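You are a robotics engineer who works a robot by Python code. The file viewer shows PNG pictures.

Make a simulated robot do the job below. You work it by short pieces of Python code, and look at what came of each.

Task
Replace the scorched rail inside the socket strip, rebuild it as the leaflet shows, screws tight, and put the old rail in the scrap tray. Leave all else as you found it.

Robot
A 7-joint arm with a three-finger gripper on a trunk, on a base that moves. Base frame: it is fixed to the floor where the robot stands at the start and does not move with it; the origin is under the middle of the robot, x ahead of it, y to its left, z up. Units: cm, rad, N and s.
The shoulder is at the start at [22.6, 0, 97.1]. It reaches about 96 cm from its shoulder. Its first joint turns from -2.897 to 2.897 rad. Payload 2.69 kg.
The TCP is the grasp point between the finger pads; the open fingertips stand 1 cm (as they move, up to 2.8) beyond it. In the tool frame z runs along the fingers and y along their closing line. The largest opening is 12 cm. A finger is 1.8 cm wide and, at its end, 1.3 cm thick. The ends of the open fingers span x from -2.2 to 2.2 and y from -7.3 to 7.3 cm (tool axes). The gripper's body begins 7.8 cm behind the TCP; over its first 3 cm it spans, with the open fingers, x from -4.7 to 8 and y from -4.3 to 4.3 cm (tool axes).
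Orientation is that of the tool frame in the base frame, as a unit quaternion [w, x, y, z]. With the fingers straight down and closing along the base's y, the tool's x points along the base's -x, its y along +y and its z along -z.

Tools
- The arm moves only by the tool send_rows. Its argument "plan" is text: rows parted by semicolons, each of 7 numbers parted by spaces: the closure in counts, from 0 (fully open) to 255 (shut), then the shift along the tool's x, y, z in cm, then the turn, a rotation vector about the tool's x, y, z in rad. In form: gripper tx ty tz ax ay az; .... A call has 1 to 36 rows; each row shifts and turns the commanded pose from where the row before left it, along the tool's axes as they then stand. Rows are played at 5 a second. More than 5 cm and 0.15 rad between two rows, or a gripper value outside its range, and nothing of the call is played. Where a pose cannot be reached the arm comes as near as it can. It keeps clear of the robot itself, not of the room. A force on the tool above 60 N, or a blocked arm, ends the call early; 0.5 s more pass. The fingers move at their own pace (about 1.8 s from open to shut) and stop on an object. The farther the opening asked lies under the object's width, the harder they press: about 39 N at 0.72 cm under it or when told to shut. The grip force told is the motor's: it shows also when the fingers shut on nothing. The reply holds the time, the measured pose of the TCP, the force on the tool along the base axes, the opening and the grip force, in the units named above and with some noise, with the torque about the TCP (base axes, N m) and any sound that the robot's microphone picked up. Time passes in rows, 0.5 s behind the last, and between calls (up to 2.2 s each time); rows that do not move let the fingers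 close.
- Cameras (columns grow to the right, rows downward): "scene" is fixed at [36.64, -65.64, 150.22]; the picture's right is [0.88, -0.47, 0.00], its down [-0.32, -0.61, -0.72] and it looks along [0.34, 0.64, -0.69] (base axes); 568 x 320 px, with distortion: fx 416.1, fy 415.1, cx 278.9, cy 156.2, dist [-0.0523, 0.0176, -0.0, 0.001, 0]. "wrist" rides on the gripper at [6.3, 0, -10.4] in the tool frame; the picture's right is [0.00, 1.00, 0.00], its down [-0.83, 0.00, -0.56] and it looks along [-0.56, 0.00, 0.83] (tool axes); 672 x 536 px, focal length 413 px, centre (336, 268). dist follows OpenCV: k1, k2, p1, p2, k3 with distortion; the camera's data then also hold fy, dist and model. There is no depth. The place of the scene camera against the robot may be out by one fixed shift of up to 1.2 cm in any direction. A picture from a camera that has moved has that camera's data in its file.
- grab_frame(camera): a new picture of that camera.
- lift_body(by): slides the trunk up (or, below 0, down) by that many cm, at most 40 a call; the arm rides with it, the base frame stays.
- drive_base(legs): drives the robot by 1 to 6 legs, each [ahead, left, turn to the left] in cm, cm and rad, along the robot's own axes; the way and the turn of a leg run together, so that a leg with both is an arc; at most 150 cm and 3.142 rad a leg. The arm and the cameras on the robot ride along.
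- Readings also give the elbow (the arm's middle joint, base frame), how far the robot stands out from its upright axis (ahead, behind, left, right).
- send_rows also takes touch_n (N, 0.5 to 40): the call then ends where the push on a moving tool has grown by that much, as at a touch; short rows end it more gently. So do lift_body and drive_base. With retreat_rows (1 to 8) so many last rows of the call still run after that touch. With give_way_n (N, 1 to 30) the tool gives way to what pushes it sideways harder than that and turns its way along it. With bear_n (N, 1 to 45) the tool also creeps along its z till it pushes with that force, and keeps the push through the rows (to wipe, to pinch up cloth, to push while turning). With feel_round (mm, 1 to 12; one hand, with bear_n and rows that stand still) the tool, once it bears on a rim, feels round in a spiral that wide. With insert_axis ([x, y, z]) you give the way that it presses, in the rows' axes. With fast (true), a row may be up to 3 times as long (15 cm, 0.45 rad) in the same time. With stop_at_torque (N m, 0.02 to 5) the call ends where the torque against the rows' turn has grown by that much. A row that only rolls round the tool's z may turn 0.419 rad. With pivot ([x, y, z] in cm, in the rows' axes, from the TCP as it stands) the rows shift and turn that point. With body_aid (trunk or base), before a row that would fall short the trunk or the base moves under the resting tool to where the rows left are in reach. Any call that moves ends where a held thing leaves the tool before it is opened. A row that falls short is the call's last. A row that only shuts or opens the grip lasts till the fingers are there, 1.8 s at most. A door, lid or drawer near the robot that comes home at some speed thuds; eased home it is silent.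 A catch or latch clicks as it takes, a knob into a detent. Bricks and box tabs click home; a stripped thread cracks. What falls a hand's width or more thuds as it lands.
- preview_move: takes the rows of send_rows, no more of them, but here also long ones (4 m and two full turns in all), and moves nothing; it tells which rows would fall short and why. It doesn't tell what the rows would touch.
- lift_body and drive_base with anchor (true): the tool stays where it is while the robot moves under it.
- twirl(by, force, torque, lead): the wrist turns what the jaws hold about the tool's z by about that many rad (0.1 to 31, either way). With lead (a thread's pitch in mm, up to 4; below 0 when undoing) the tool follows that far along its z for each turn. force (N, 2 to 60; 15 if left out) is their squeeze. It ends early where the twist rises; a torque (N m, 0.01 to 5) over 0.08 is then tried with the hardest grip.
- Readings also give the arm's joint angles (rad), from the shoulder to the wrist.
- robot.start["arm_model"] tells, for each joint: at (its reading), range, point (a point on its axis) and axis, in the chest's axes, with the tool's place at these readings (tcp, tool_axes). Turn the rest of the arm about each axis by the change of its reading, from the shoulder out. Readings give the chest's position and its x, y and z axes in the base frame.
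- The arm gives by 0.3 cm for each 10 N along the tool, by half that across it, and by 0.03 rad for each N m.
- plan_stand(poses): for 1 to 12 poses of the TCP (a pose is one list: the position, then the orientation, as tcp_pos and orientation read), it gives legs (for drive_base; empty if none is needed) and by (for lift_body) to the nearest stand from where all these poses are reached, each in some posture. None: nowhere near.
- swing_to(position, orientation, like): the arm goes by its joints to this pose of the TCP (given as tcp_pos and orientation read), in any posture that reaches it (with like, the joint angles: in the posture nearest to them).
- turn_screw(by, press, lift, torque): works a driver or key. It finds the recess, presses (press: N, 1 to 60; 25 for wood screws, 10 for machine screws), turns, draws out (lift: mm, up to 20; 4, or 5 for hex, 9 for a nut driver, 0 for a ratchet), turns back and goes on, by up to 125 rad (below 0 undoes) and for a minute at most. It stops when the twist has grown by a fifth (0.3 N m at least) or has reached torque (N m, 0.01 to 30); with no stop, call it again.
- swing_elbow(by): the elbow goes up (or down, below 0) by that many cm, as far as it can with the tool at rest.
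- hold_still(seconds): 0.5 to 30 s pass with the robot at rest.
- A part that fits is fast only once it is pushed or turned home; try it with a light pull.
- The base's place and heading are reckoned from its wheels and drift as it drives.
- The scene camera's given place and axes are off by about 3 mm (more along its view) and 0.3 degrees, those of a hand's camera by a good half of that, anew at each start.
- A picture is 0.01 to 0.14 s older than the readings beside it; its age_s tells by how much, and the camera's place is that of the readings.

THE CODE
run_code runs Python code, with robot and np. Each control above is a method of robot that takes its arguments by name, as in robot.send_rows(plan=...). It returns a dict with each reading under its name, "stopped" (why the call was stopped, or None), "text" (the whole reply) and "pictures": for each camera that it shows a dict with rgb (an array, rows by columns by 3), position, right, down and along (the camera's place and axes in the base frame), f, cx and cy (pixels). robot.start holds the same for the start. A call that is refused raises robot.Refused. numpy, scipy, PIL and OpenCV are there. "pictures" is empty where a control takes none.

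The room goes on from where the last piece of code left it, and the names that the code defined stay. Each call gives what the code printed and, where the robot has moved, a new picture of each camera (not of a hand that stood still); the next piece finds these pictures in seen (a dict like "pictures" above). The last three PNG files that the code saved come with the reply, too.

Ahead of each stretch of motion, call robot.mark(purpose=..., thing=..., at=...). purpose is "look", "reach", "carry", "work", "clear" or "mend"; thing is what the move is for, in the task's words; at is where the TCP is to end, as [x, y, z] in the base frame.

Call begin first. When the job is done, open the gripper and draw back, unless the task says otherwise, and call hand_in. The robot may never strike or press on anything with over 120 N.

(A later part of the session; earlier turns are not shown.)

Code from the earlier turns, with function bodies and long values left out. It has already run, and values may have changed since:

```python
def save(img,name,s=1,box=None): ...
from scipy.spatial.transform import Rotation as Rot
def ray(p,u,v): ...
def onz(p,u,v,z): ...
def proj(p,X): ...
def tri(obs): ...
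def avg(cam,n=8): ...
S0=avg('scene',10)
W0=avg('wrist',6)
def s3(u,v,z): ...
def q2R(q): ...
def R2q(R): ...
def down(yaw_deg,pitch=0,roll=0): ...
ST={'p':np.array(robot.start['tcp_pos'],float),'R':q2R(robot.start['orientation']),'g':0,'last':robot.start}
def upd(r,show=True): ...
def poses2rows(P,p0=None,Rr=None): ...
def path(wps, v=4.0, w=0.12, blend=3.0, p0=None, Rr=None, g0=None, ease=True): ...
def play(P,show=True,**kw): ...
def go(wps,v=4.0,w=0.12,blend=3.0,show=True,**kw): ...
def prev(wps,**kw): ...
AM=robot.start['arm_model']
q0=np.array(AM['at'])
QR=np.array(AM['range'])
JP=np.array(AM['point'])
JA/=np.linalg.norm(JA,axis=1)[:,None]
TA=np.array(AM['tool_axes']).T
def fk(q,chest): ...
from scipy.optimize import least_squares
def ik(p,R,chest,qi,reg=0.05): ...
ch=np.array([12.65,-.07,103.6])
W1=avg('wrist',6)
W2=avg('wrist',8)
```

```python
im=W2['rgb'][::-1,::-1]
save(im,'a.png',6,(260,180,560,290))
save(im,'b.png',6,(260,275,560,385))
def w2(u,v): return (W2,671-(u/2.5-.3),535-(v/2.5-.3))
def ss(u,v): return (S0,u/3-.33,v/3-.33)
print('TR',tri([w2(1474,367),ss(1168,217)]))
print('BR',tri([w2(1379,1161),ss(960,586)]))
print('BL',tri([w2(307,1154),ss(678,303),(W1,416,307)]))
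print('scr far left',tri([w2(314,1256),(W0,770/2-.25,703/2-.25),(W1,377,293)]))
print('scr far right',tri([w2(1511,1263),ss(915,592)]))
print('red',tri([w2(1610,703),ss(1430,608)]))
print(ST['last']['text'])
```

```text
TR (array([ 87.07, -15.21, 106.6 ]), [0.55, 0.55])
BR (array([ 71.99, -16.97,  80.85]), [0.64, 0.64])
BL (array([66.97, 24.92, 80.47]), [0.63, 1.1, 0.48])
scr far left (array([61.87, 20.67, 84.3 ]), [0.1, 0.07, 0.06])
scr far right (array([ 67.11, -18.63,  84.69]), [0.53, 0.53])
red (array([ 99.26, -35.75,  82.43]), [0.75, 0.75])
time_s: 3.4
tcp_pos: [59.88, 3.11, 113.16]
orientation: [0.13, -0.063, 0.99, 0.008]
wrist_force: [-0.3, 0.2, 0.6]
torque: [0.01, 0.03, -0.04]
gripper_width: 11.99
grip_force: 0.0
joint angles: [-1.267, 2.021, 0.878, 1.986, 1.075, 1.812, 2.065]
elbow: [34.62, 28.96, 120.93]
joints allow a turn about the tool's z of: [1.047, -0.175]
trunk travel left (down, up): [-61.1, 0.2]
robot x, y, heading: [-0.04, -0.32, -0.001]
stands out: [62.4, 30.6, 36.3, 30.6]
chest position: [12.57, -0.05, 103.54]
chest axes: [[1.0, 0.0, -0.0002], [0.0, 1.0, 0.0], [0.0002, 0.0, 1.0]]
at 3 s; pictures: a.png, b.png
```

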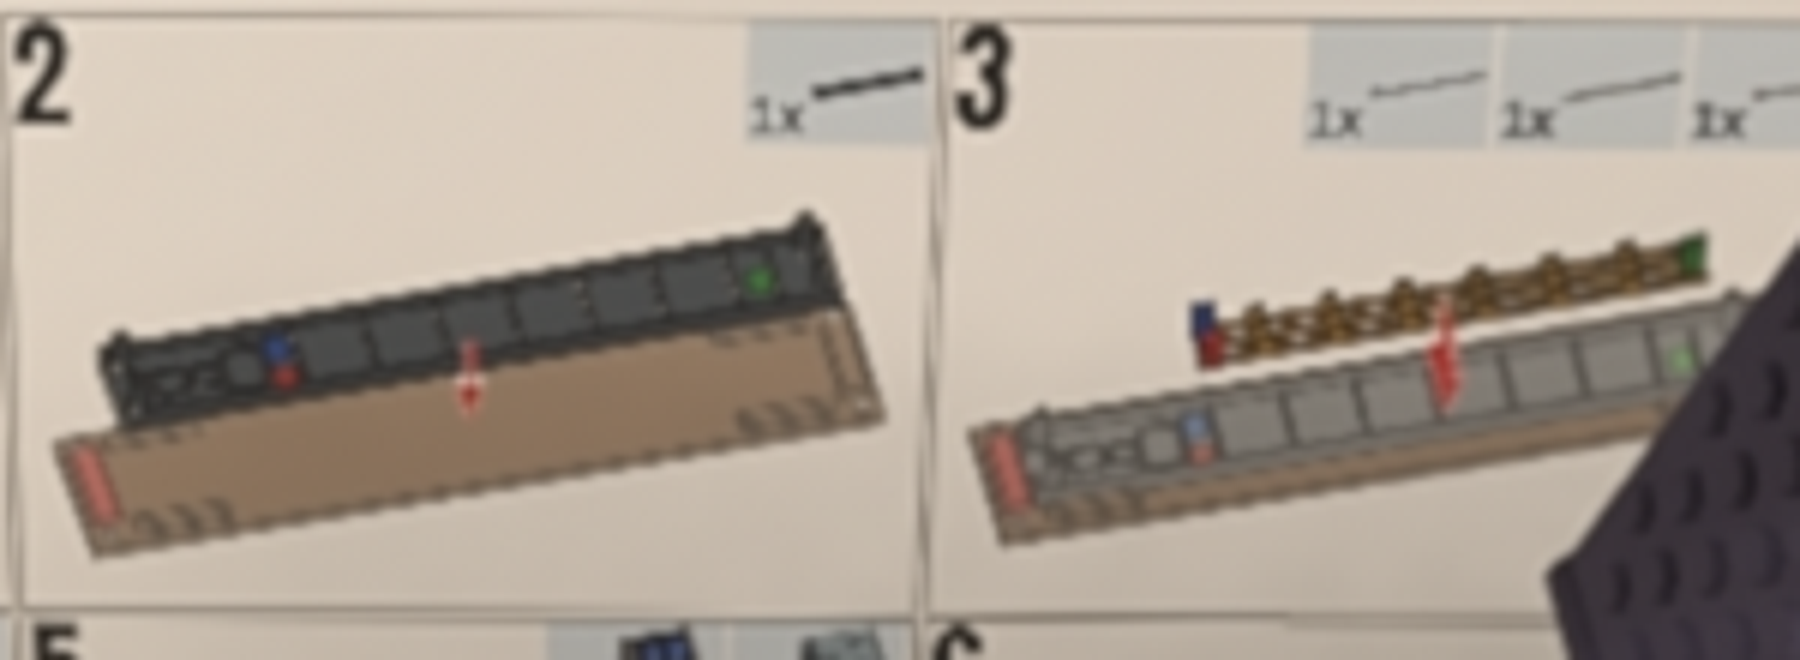

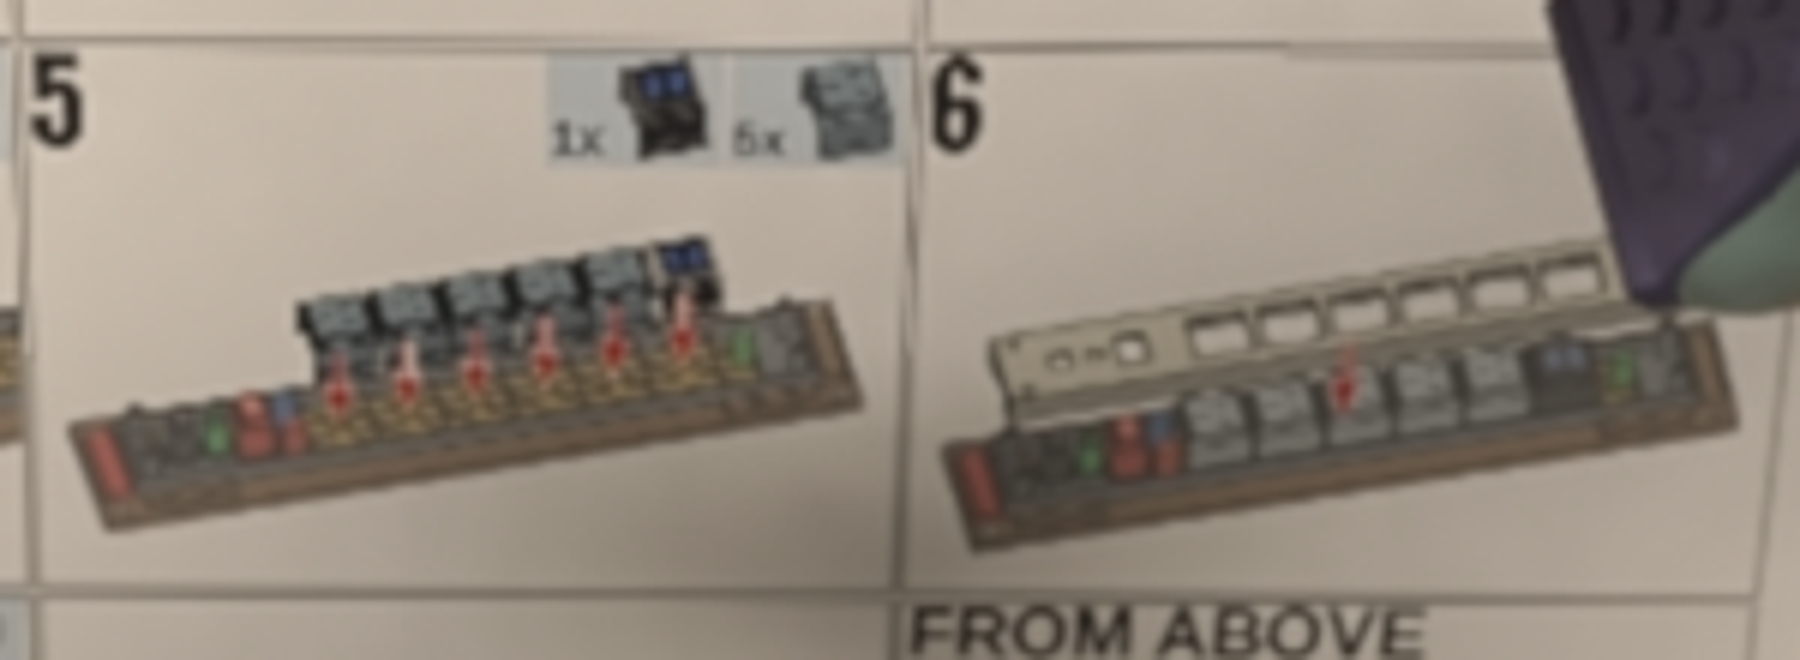

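```python
robot.mark(purpose='look',thing='screwdriver behind the leaflet',at=[88,6,113])
r=upd(robot.drive_base(legs=[[12,0,0]])); print(r['robot x, y, heading'],r['chest position'])
prev([([88,6,113],down(7,-6))])
prev([([90,6,113],down(7,-8))])
```

```text
t 4.8 p [ 71.8    3.17 113.17] ypr [  7.12 -14.98   0.34] F [0.3, 0.0, 0.5] T [0.0, 0.0, -0.01] w 11.99 gf 0.0 stop None
[11.85, -0.24, 0.003] [24.55, 0.03, 103.43]
6 rows
every row is in reach
6 rows
every row is in reach
at 5 s; pictures: scene, wrist
```

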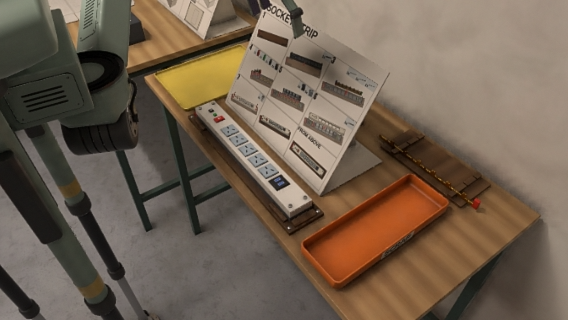

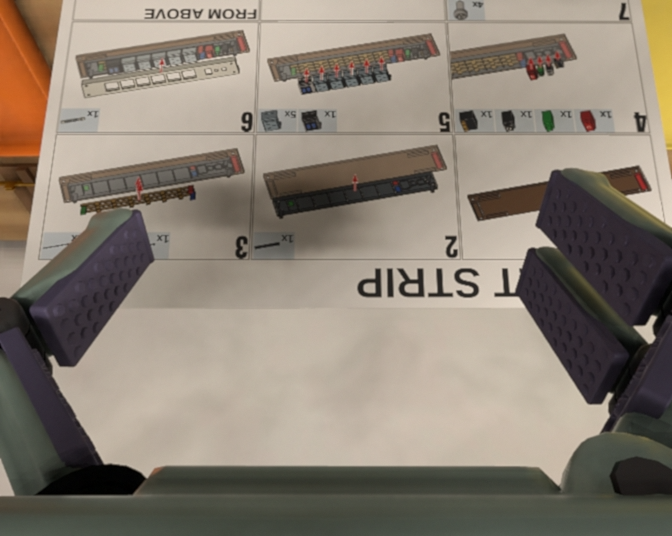

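```python
W3=avg('wrist',6)
go([([90,6,113],down(7,-6))])
W4=avg('wrist',8)
save(W4['rgb'][::-1,::-1],'a.png',2.5)
save(W3['rgb'][::-1,::-1],'b.png',4,(180,260,640,535))
print(ST['last']['joint angles'],ST['last']['elbow'])
```

```text
t 6.6 p [ 90.06   5.9  113.08] ypr [ 6.78 -5.85 -0.12] F [-0.5, 0.5, 0.7] T [0.0, -0.01, 0.04] w 11.99 gf 0.1 stop None
   | joints allow a turn about the tool's z of: [0.524, -5.411]
[-0.813, 2.04, 1.264, 1.239, 1.258, 1.904, 2.47] [58.93, 20.89, 120.98]
at 7 s; pictures: scene, wrist, a.png, b.png
```

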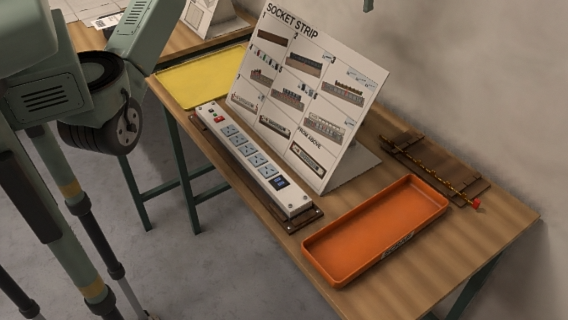

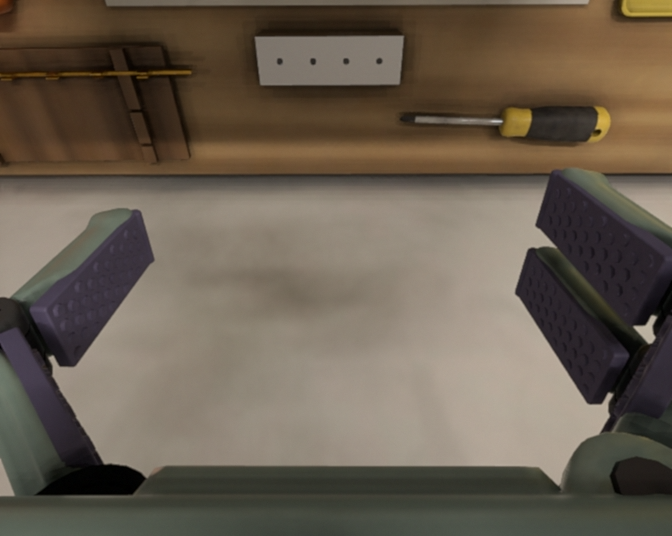

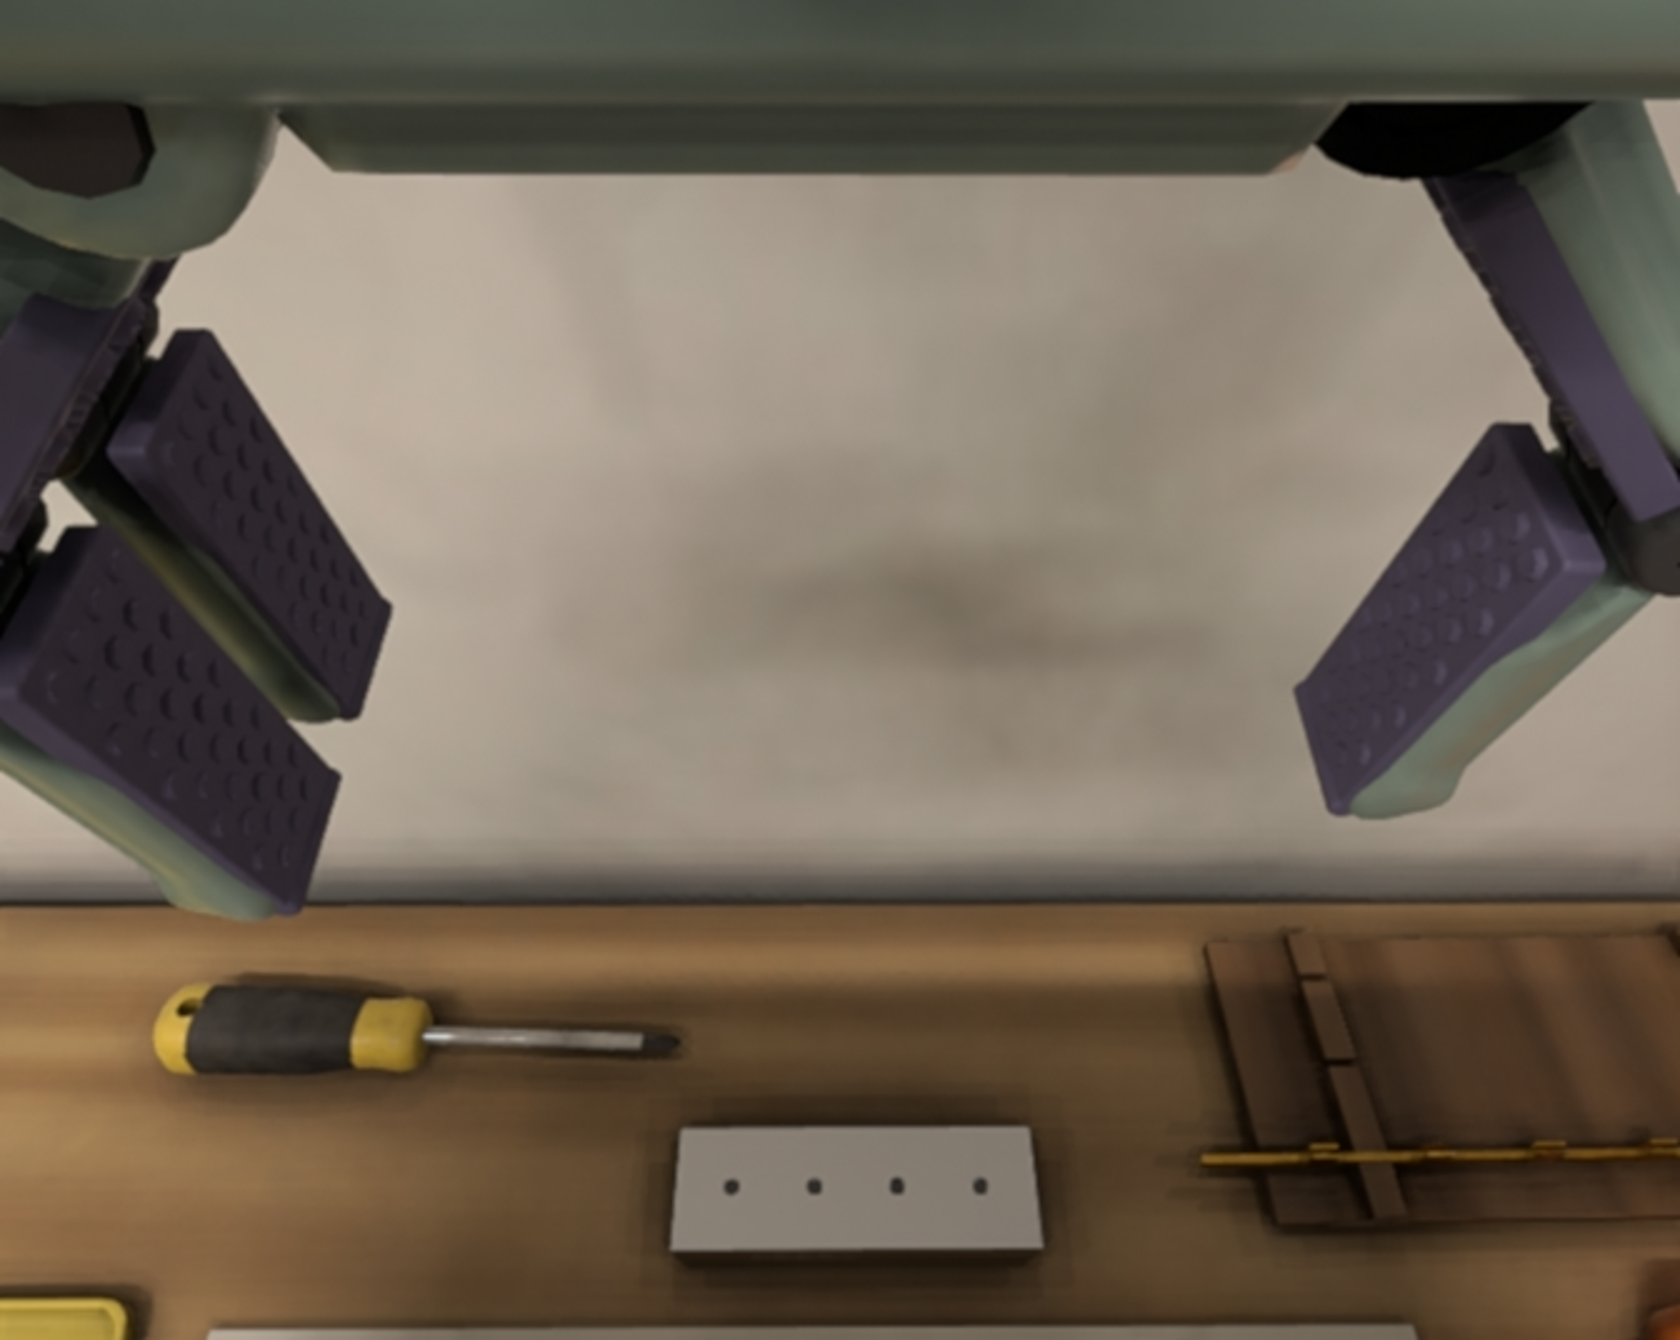

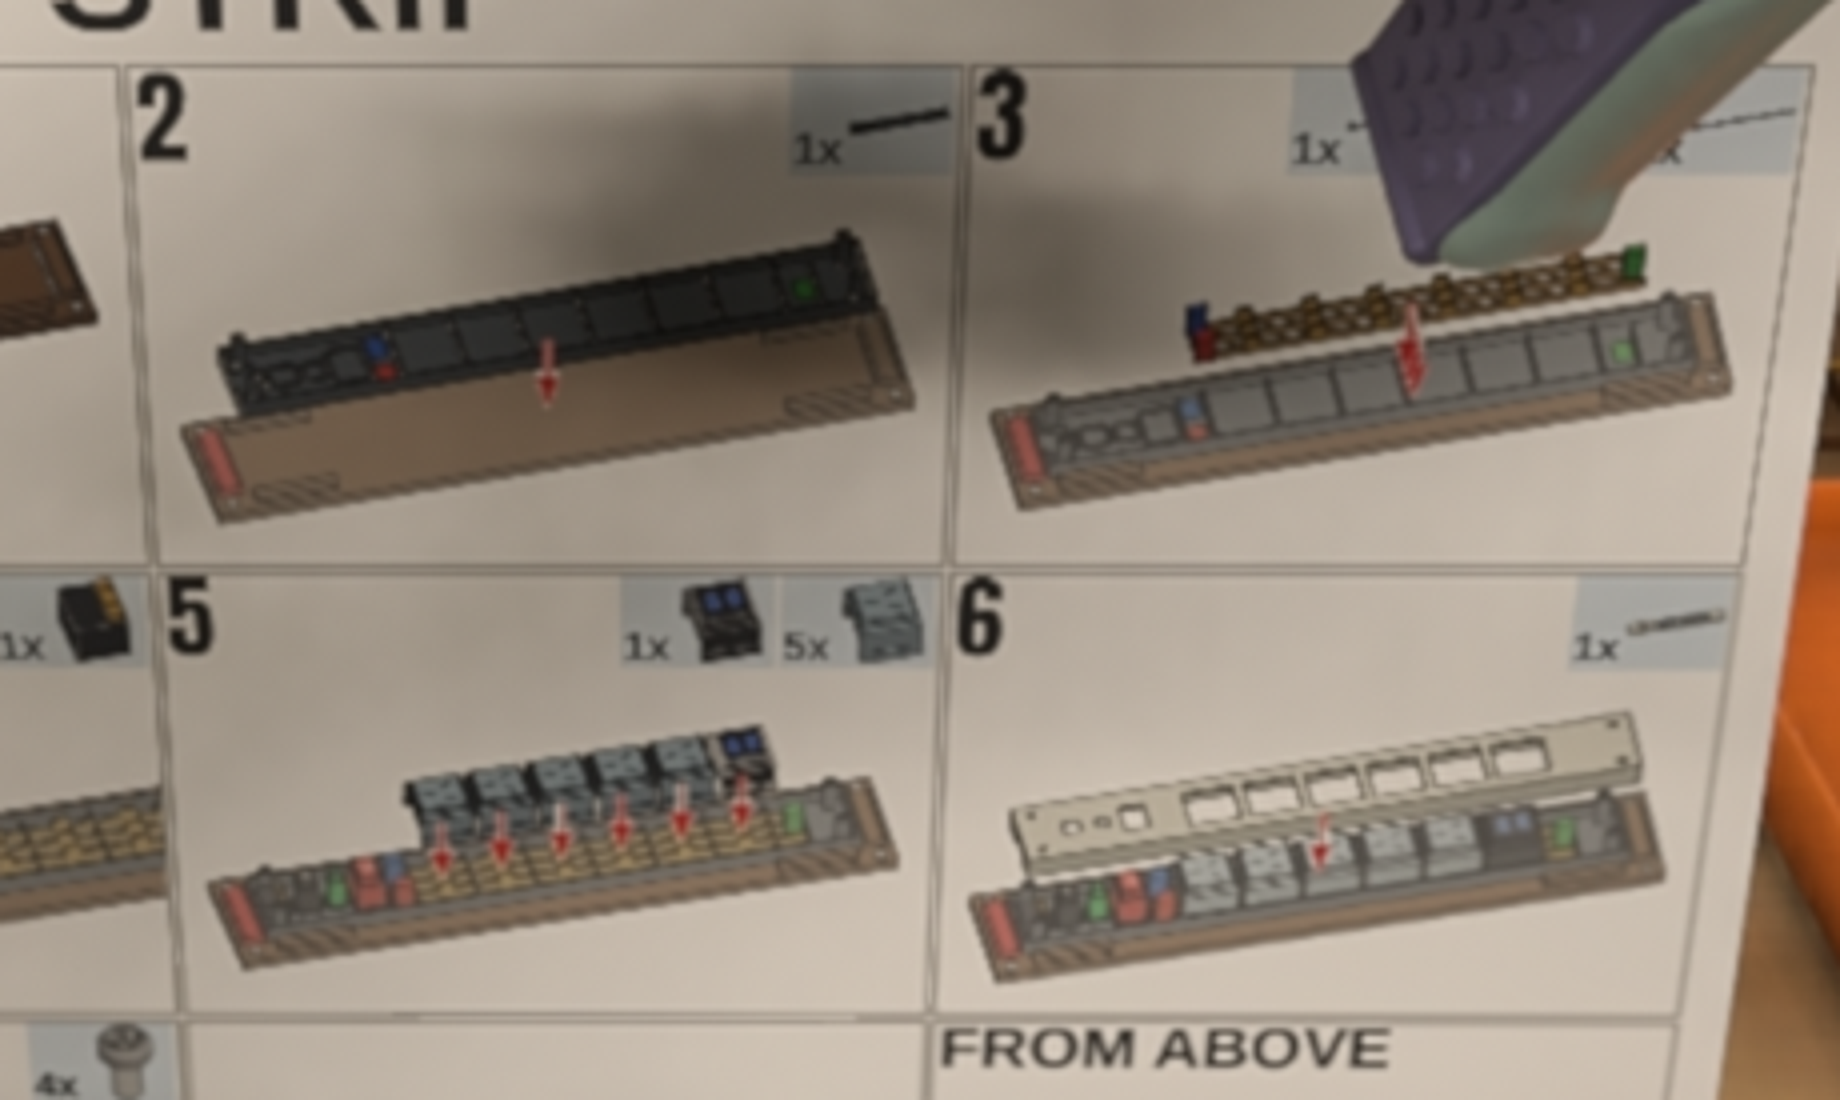

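```python
def fl(W,u,v,s=2.5,x0=0,y0=0): return (W,671-(x0+(u+.5)/s-.5),535-(y0+(v+.5)/s-.5))
for n,u,v,z in [('butt',154,1030,81.7),('tip',682,1043,80.7),('neck',428,1035,81.3),('side a',250,984,81.7),('side b',250,1074,81.7),('shank a',560,1030,81),('shank b',560,1048,81),('blk',681,1128,82.5),('blk',1030,1127,82.5),('blk',671,1250,82.5),('blk',1043,1248,82.5),('blk bottom',680,1264,80.3),
  ('hole',731,1187,82.5),('hole',980,1186,82.5),('table back',800,904,80.3),('table back',100,905,80.3),('foot',208,1331,80.5),('foot',1415,1326,80.5),('yellow',128,1305,81),('rail end',1202,1159,82),('rack',1205,944,80.8),('rack',1278,1226,80.8)]:
    print(n,onz(*fl(W4,u,v),z))
print(tri([fl(W4,1415,1326),ss(1145,485)]),tri([fl(W4,1202,1159),ss(1139,405)]),tri([fl(W4,1278,1226),ss(1143,438)]))
save(W4['rgb'][::-1,::-1],'a.png',7,(50,380,290,445))
save(W4['rgb'][::-1,::-1],'b.png',7,(255,435,430,520))
print(W4['position'])
```

```text
butt [94.76 33.77 81.7 ]
tip [97.16 12.94 80.7 ]
neck [96.02 23.03 81.3 ]
side a [97.03 30.89 81.7 ]
side b [93.59 29.15 81.7 ]
shank a [96.97 17.92 81.  ]
shank b [96.26 17.71 81.  ]
blk [93.46 11.96 82.5 ]
blk [95.07 -0.85 82.5 ]
blk [89.51 11.44 82.5 ]
blk [91.12 -1.3  82.5 ]
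blk bottom [89.47 11.37 80.3 ]
hole [91.72  9.76 82.5 ]
hole [92.83  0.92 82.5 ]
table back [104.05   9.11  80.3 ]
table back [100.17  40.18  80.3 ]
foot [85.46 27.1  80.5 ]
foot [ 90.67 -14.48  80.5 ]
yellow [85.82 29.97 81.  ]
rail end [94.86 -7.21 82.  ]
rack [104.07  -8.6   80.8 ]
rack [ 93.22 -10.09  80.8 ]
(array([ 90.97, -14.57,  80.78]), [0.39, 0.39]) (array([95.4 , -7.52, 81.94]), [0.56, 0.56]) (array([ 93.72, -10.32,  81.15]), [0.63, 0.63])
[ 82.92   5.   122.72]
at 7 s; pictures: a.png, b.png
```

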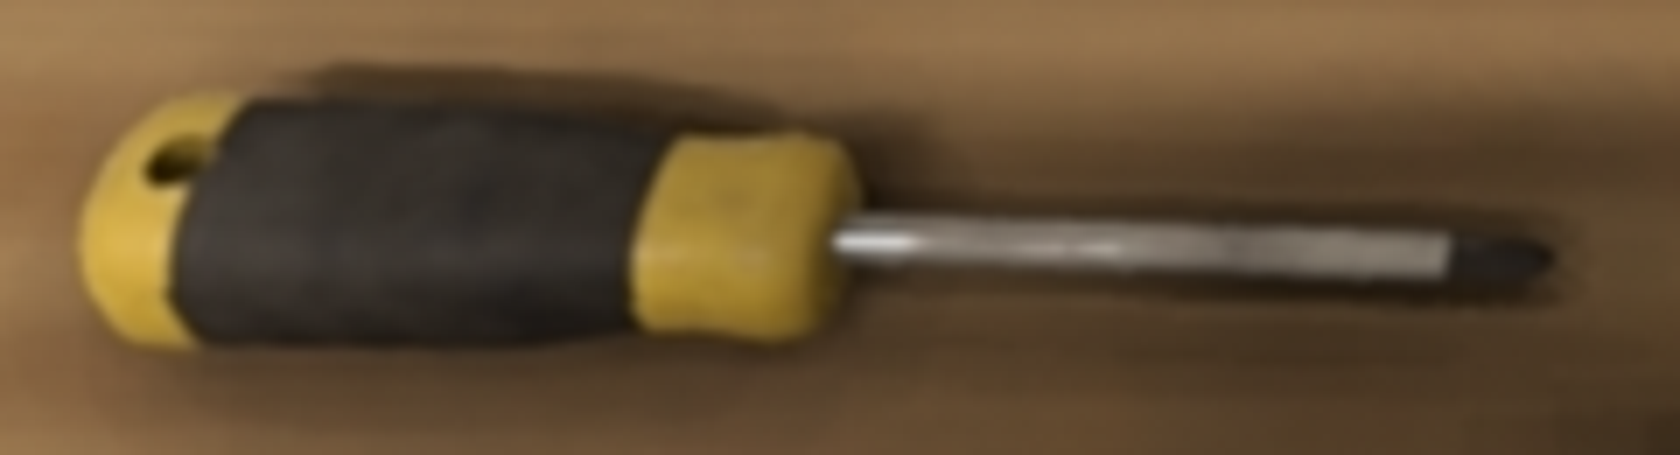

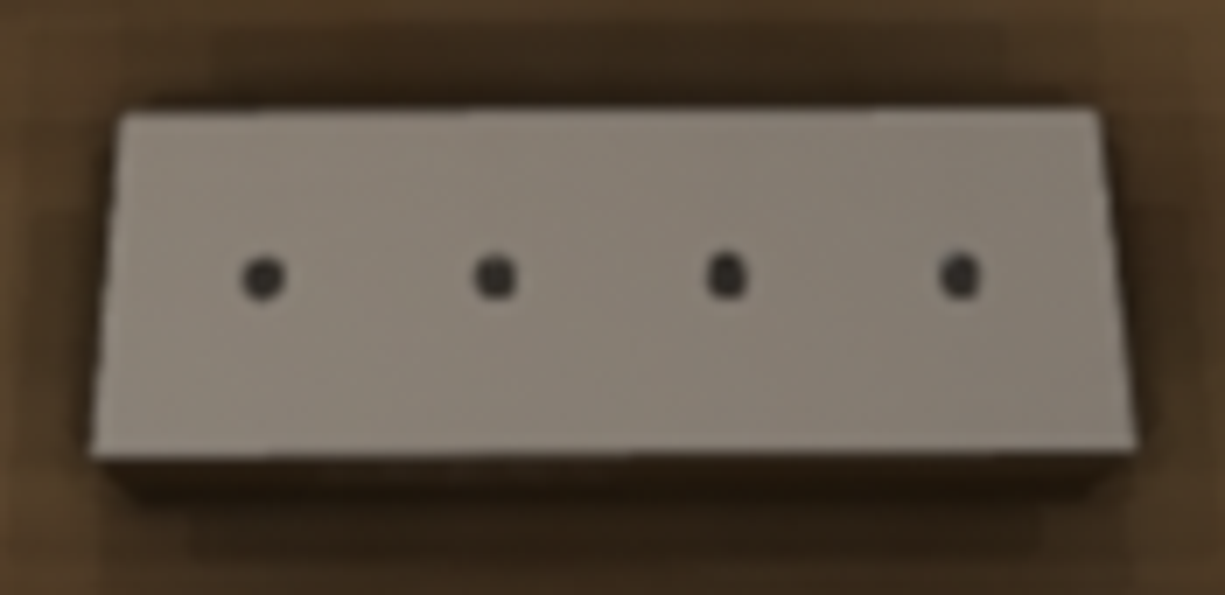

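```python
print('legs',s3(443,693,0),s3(593,700,0),s3(225,303,0))
for z in (80,85,90): print('neighbour corner',s3(250,253,z),s3(612,118,z))
print('leg top',[s3(285,268,z) for z in (75,80,85)])
def seg_d(a,b,c,d):
    s=np.linspace(0,1,30)[:,None]; A=a+(b-a)*s; B=c+(d-c)*s
    return np.min(np.linalg.norm(A[:,None]-B[None],axis=2))
LTL=np.array([82.,26.6,106.6]); LTR=np.array([87.1,-15.2,106.6]); LBL=np.array([66.9,24.9,80.5]); LBR=np.array([72,-17,80.5])
def clear(q,ch):
    p,R,J=fk(q,ch); out=[]
    for a,b in [(J[1],J[3]),(J[3],J[5]),(J[5],p-R.apply([0,0,7.8]))]:
        out.append(min(seg_d(a,b,LTL,LTR),seg_d(a,b,LTL,LBL),seg_d(a,b,LTR,LBR)))
    return np.array(out)
qn=np.array(ST['last']['joint angles'])
def Rpick(alpha,roll): # alpha: lean of the wrist toward +y (butt); roll: wrist toward the robot
    return Rot.from_euler('z',6.6,degrees=True)*Rot.from_euler('y',-roll,degrees=True)*Rot.from_euler('x',-alpha,degrees=True)*down(90)
print(Rpick(12,5).as_matrix().T)
for b in [(4,22),(4,28),(6,25)]:
    ch=np.array(ST['last']['chest position'])+[b[0],b[1],0]
    q,e=ik(np.array([95.3,29.3,83.]),Rpick(12,5),ch,qn); print(b,e,q,fk(q,ch)[2][[3,5]],clear(q,ch))
    for lean in (-20,-30):
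        q2,e=ik(np.array([58.5,37,91.]),Rpick(lean,0),ch,q); print('   pivot start',lean,round(e,2),q2,fk(q2,ch)[2][3])
    q2,e=ik(np.array([60,24,98.]),Rpick(0,0),ch,q2); print('   pivot end',round(e,2),q2,fk(q2,ch)[2][3])
    q2,e=ik(np.array([58,20,101.]),Rpick(0,0),ch,q2); print('   screw',round(e,2),q2,fk(q2,ch)[2][3])
```

```text
legs [36.37 58.02  0.  ] [55.63 46.53  0.  ] [ 22.17 175.77   0.  ]
neighbour corner [33.41 54.97 80.  ] [75.6  63.79 80.  ]
neighbour corner [33.64 46.38 85.  ] [72.82 54.57 85.  ]
neighbour corner [33.87 37.79 90.  ] [70.05 45.36 90.  ]
leg top [array([36.08, 58.75, 75.  ]), array([36.12, 50.48, 80.  ]), array([36.15, 42.21, 85.  ])]
[[ 0.09 -0.97  0.21]
 [-0.99 -0.11 -0.09]
 [ 0.11 -0.2  -0.97]]
(4, 22) 0.0002688562169255758 [-1.01  1.63  1.57  1.59  1.4   1.37  0.9 ] [[ 60.64  50.6  105.67]
 [ 92.74  33.92 105.94]] [28.51 11.47 13.01]
   pivot start -20 2.57 [-1.81  2.16  1.28  2.57  1.18  1.51  0.67] [ 34.85  51.26 124.42]
   pivot start -30 3.42 [-1.61  2.16  1.35  2.57  1.25  1.67  0.49] [ 40.95  51.56 124.2 ]
   pivot end 0.0 [-1.61  1.99  0.93  2.54  0.82  1.55  0.39] [ 40.19  54.21 119.88]
   screw 0.0 [-1.55  2.07  0.79  2.52  0.67  1.54  0.29] [ 41.81  52.3  122.97]
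(4, 28) 0.0002868239773611018 [-0.92  1.63  1.56  1.63  1.43  1.36  0.77] [[ 63.05  54.57 105.63]
 [ 92.74  33.92 105.94]] [30.1  12.17 13.01]
   pivot start -20 3.43 [-1.55  2.16  1.27  2.57  1.08  1.57  0.42] [ 42.64  57.2  124.45]
   pivot start -30 3.54 [-1.33  2.16  1.36  2.57  1.13  1.71  0.23] [ 48.99  55.77 124.18]
   pivot end 0.0 [-1.33  1.99  0.94  2.53  0.82  1.54  0.12] [ 48.91  58.4  120.16]
   screw 0.0 [-1.24  2.1   0.84  2.49  0.7   1.52  0.02] [ 50.74  55.42 123.69]
(6, 25) 0.0002879285234487538 [-1.02  1.64  1.57  1.69  1.42  1.36  0.8 ] [[ 62.47  53.72 105.89]
 [ 92.74  33.92 105.94]] [28.81 12.02 13.01]
   pivot start -20 4.6 [-1.73  2.16  1.24  2.57  1.09  1.56  0.58] [ 39.35  54.4  124.52]
   pivot start -30 5.17 [-1.49  2.16  1.33  2.57  1.15  1.71  0.37] [ 46.26  54.06 124.26]
   pivot end 0.56 [-1.62  2.12  0.87  2.57  0.71  1.44  0.37] [ 41.66  54.72 124.07]
   screw 0.0 [-1.53  2.16  0.72  2.55  0.58  1.46  0.23] [ 43.92  53.29 125.77]
at 7 s; pictures: none, as the robot has not moved
```

```python
def marg(q): return np.min(np.minimum(q-QR[:,0],QR[:,1]-q)[:6])
def ikm(p,R,ch,qi):
    def f(q):
        pp,RR,_=fk(q,ch); m=np.minimum(q-QR[:,0],QR[:,1]-q)
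        return np.r_[pp-p,30*(RR*R.inv()).as_rotvec(),0.03*(q-qi),0.5*np.maximum(0,0.3-m)]
    s=least_squares(f,np.clip(qi,QR[:,0]+1e-3,QR[:,1]-1e-3),bounds=(QR[:,0],QR[:,1])); return s.x,np.linalg.norm(s.fun[:6])
ch0=np.array(ST['last']['chest position'])
for b in [(0,6),(0,10),(0,14),(-2,14),(-3,18),(-4,22)]:
    ch=ch0+[b[0],b[1],0]
    q,e=ikm(np.array([95.3,29.3,83.]),Rpick(12,5),ch,qn); print(b,round(e,2),q,clear(q,ch))
    q2,e=ikm(np.array([57,37,92.]),Rpick(-20,0),ch,q); print('   pivot start',round(e,2),q2,round(marg(q2),2))
    q2,e=ikm(np.array([59.5,24,98.]),Rpick(0,0),ch,q2); print('   pivot end',round(e,2),q2,round(marg(q2),2))
    for p in ([58,20,101.],[67,-18.6,101.]):
        q2,e=ikm(np.array(p),Rpick(0,0),ch,q2); print('   screw',round(e,2),q2,round(marg(q2),2))
```

```text
(0, 6) 0.0 [-1.01  1.59  1.54  1.13  1.38  1.48  1.35] [22.71  7.62 13.02]
   pivot start 0.0 [-2.01  1.84  1.34  2.34  1.53  1.71  1.11] 0.22
   pivot end 0.0 [-1.88  1.86  1.11  2.31  1.04  1.69  0.92] 0.26
   screw 0.0 [-1.84  1.89  0.98  2.34  0.92  1.73  0.8 ] 0.22
   screw 0.0 [-0.42  1.91  1.21  1.96  1.11  1.75 -0.19] 0.25
(0, 10) 0.0 [-1.    1.6   1.55  1.23  1.38  1.45  1.25] [24.32  8.68 13.01]
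   pivot start 0.0 [-1.97  1.87  1.31  2.42  1.47  1.71  0.98] 0.14
   pivot end 0.0 [-1.8   1.86  1.07  2.36  1.01  1.69  0.78] 0.2
   screw 0.0 [-1.74  1.89  0.94  2.39  0.89  1.73  0.65] 0.18
   screw 0.0 [-0.3   1.91  1.25  1.88  1.14  1.75 -0.22] 0.25
(0, 14) 0.0 [-0.98  1.61  1.55  1.3   1.38  1.43  1.15] [25.92  9.57 13.01]
   pivot start 0.0 [-1.9   1.88  1.28  2.49  1.41  1.73  0.85] 0.08
   pivot end 0.0 [-1.7   1.86  1.04  2.41  0.98  1.68  0.63] 0.16
   screw 0.0 [-1.61  1.88  0.91  2.42  0.86  1.73  0.48] 0.15
   screw 0.0 [-0.18  1.91  1.29  1.79  1.17  1.76 -0.24] 0.25
(-2, 14) 0.0 [-0.92  1.6   1.55  1.2   1.39  1.45  1.19] [25.2   9.22 13.01]
   pivot start 0.0 [-1.84  1.89  1.31  2.44  1.42  1.73  0.83] 0.12
   pivot end 0.0 [-1.64  1.86  1.07  2.36  1.01  1.69  0.63] 0.21
   screw 0.0 [-1.56  1.89  0.95  2.37  0.9   1.73  0.48] 0.19
   screw 0.0 [-0.18  1.92  1.31  1.74  1.18  1.76 -0.19] 0.25
(-3, 18) 0.0 [-0.86  1.6   1.55  1.21  1.4   1.43  1.12] [26.36  9.82 13.01]
   pivot start 0.0 [-1.72  1.9   1.3   2.47  1.37  1.75  0.69] 0.1
   pivot end 0.0 [-1.5   1.86  1.07  2.36  1.01  1.69  0.48] 0.2
   screw 0.0 [-1.39  1.89  0.96  2.36  0.91  1.73  0.33] 0.2
   screw 0.0 [-0.06  1.92  1.35  1.6   1.21  1.76 -0.16] 0.24
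(-4, 22) 0.0 [-0.79  1.6   1.55  1.2   1.41  1.42  1.06] [27.41 10.34 13.01]
   pivot start 0.0 [-1.58  1.92  1.29  2.48  1.32  1.76  0.55] 0.09
   pivot end 0.0 [-1.35  1.86  1.08  2.35  1.01  1.69  0.35] 0.21
   screw 0.0 [-1.23  1.89  0.98  2.34  0.93  1.73  0.19] 0.23
   screw 0.0 [ 0.06  1.92  1.4   1.45  1.23  1.77 -0.12] 0.24
at 7 s; pictures: none, as the robot has not moved
```

```python
robot.mark(purpose='reach',thing='screwdriver',at=[95.3,29.3,83])
r=upd(robot.drive_base(legs=[[-1,13,0]])); print(r['robot x, y, heading'],r['chest position'],r['elbow'])
W5=avg('wrist',8)
save(W5['rgb'][::-1,::-1],'a.png',2.5)
Rg=Rpick(10,5)
pre=np.array([95.3,29.3,83])-Rg.apply([0,0,16])
print(pre)
prev([([91.5,28,110],Rpick(5,6)*Rot.from_euler('z',45,degrees=True),70),(pre,Rg,120)])
```

```text
t 8.5 p [ 89.13  18.92 113.03] ypr [ 6.78 -6.08 -0.13] F [-0.2, -0.8, -0.4] T [0.02, 0.0, 0.01] w 11.99 gf 0.2 stop None
[10.88, 13.08, -0.005] [23.45, 13.09, 103.43] [57.7, 33.91, 120.81]
[93.62 31.9  98.7 ]
15 rows
every row is in reach
at 9 s; pictures: scene, wrist, a.png
```

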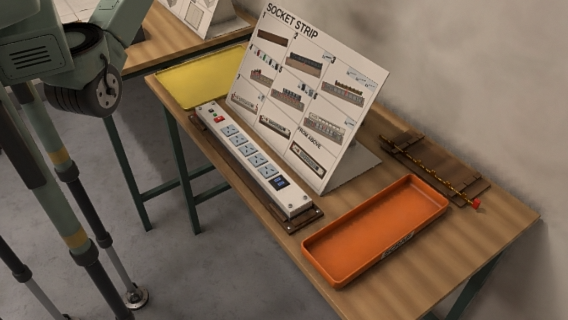

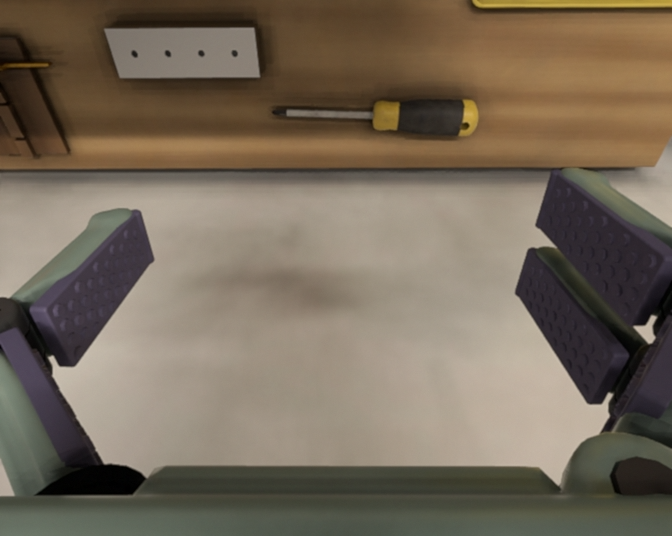

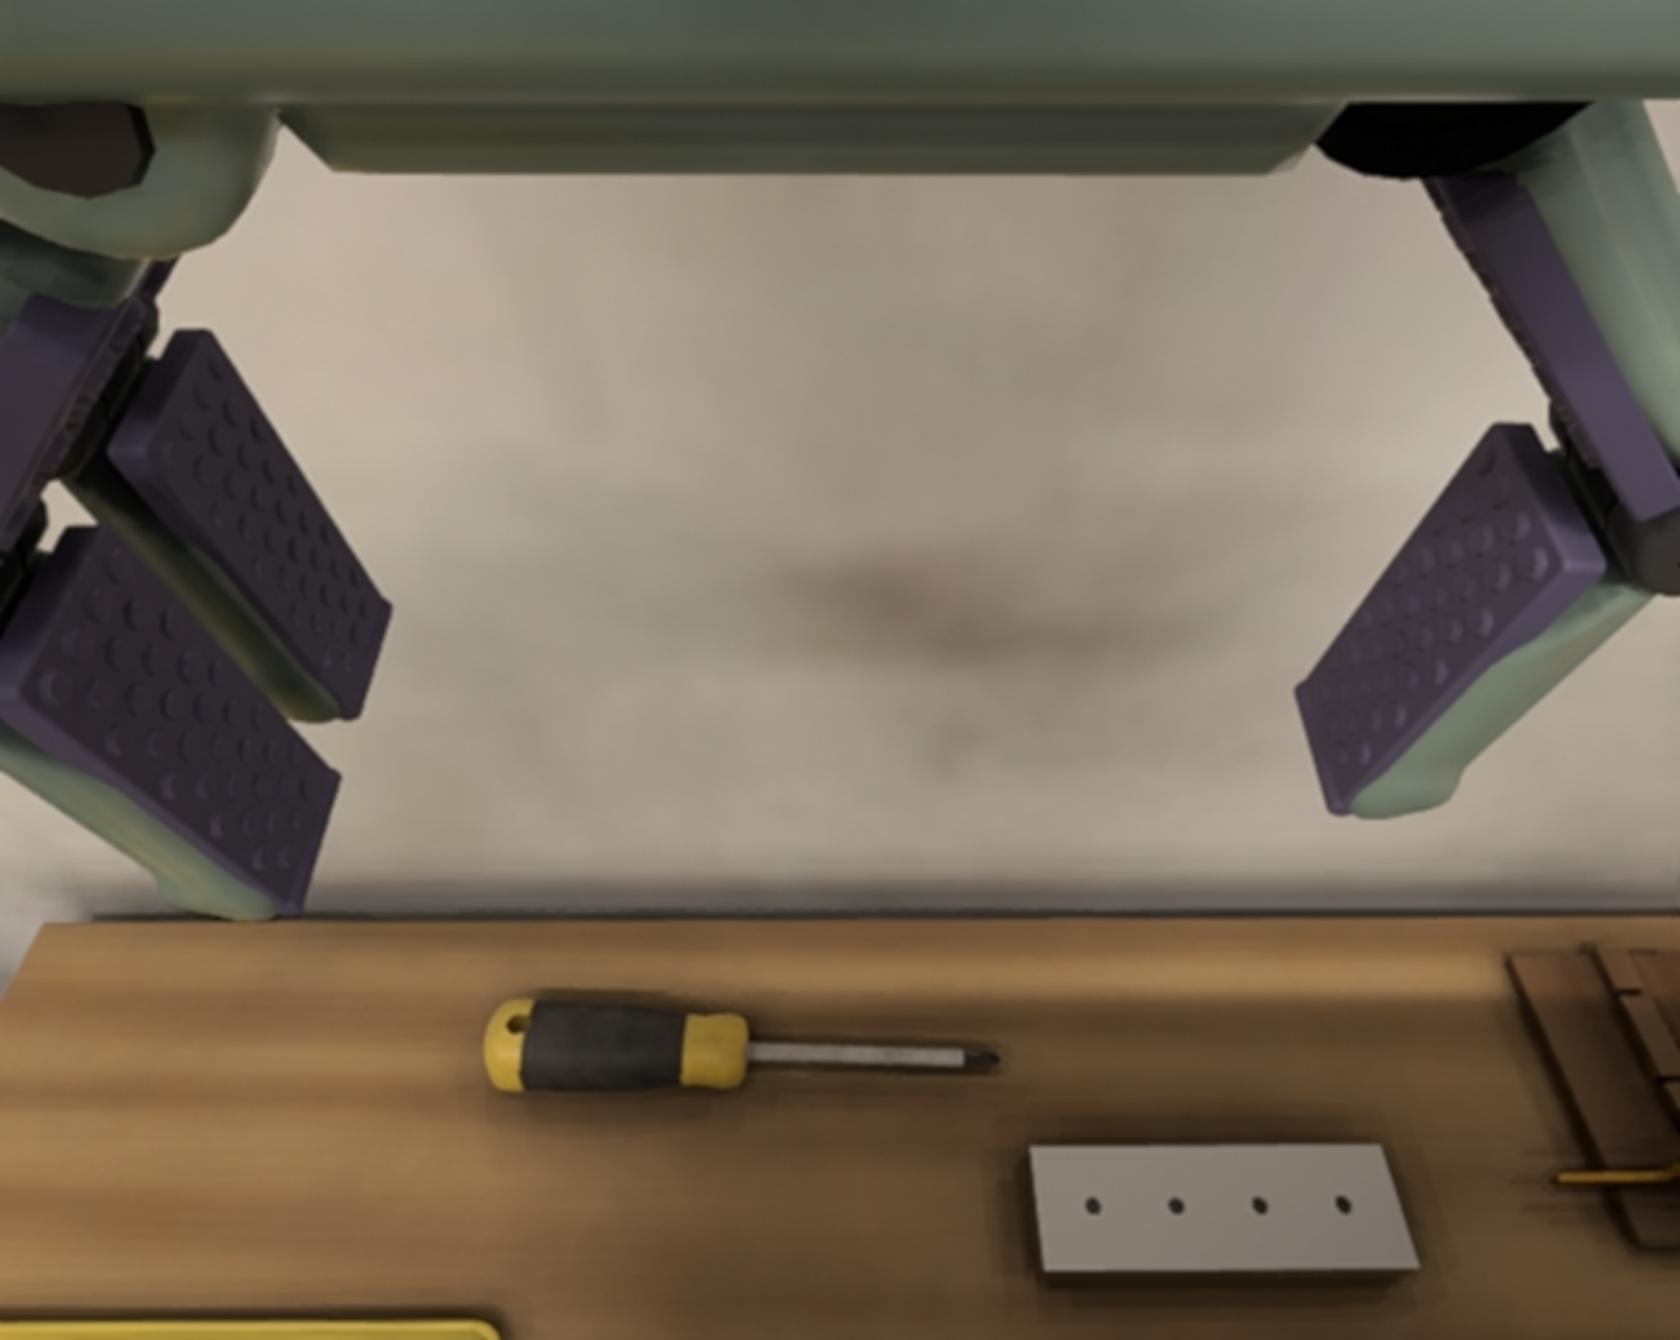

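```python
for n,a,b in [('tip',(682,1043),(1000,1058)),('tipband',(642,1042),(964,1057)),('hang hole',(186,1007),(518,1023)),('hole1',(731,1187),(1093,1206)),('hole4',(980,1186),(1343,1204)),('rack',(1205,944),(1507,955)),('yellow',(128,1320),(501,1338)),('butt',(154,1030),(485,1046))]:
    print(n,tri([fl(W4,*a),fl(W5,*b)]))
go([([91.5,28,110],Rpick(5,6)*Rot.from_euler('z',45,degrees=True),70),(pre,Rg,120)])
r=ST['last'];print(r['joint angles'],r['elbow'],clear(np.array(r['joint angles']),np.array(r['chest position'])))
W6=avg('wrist',8)
save(W6['rgb'],'a.png',2.5)
```

```text
tip (array([97.23, 13.01, 80.3 ]), [0.06, 0.06])
tipband (array([96.87, 14.51, 80.89]), [0.06, 0.06])
hang hole (array([95.16, 31.74, 83.5 ]), [0.07, 0.07])
hole1 (array([91.76,  9.81, 82.04]), [0.06, 0.06])
hole4 (array([92.94,  0.86, 81.89]), [0.05, 0.05])
rack (array([104.36,  -8.79,  80.22]), [0.01, 0.01])
yellow (array([85.39, 29.76, 80.93]), [0.02, 0.02])
butt (array([94.36, 32.94, 82.84]), [0.07, 0.07])
t 12.0 p [93.68 31.93 98.56] ypr [95.74  9.93 -5.12] F [-0.8, -1.0, 0.2] T [0.02, -0.03, 0.02] w 6.36 gf 0.0 stop None
   | joints allow a turn about the tool's z of: [1.745, -4.363]
[-0.967, 1.834, 1.447, 1.136, 1.239, 1.651, 1.236] [56.06, 39.59, 113.26] [29.09 16.36 12.53]
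at 12 s; pictures: scene, wrist, a.png
```

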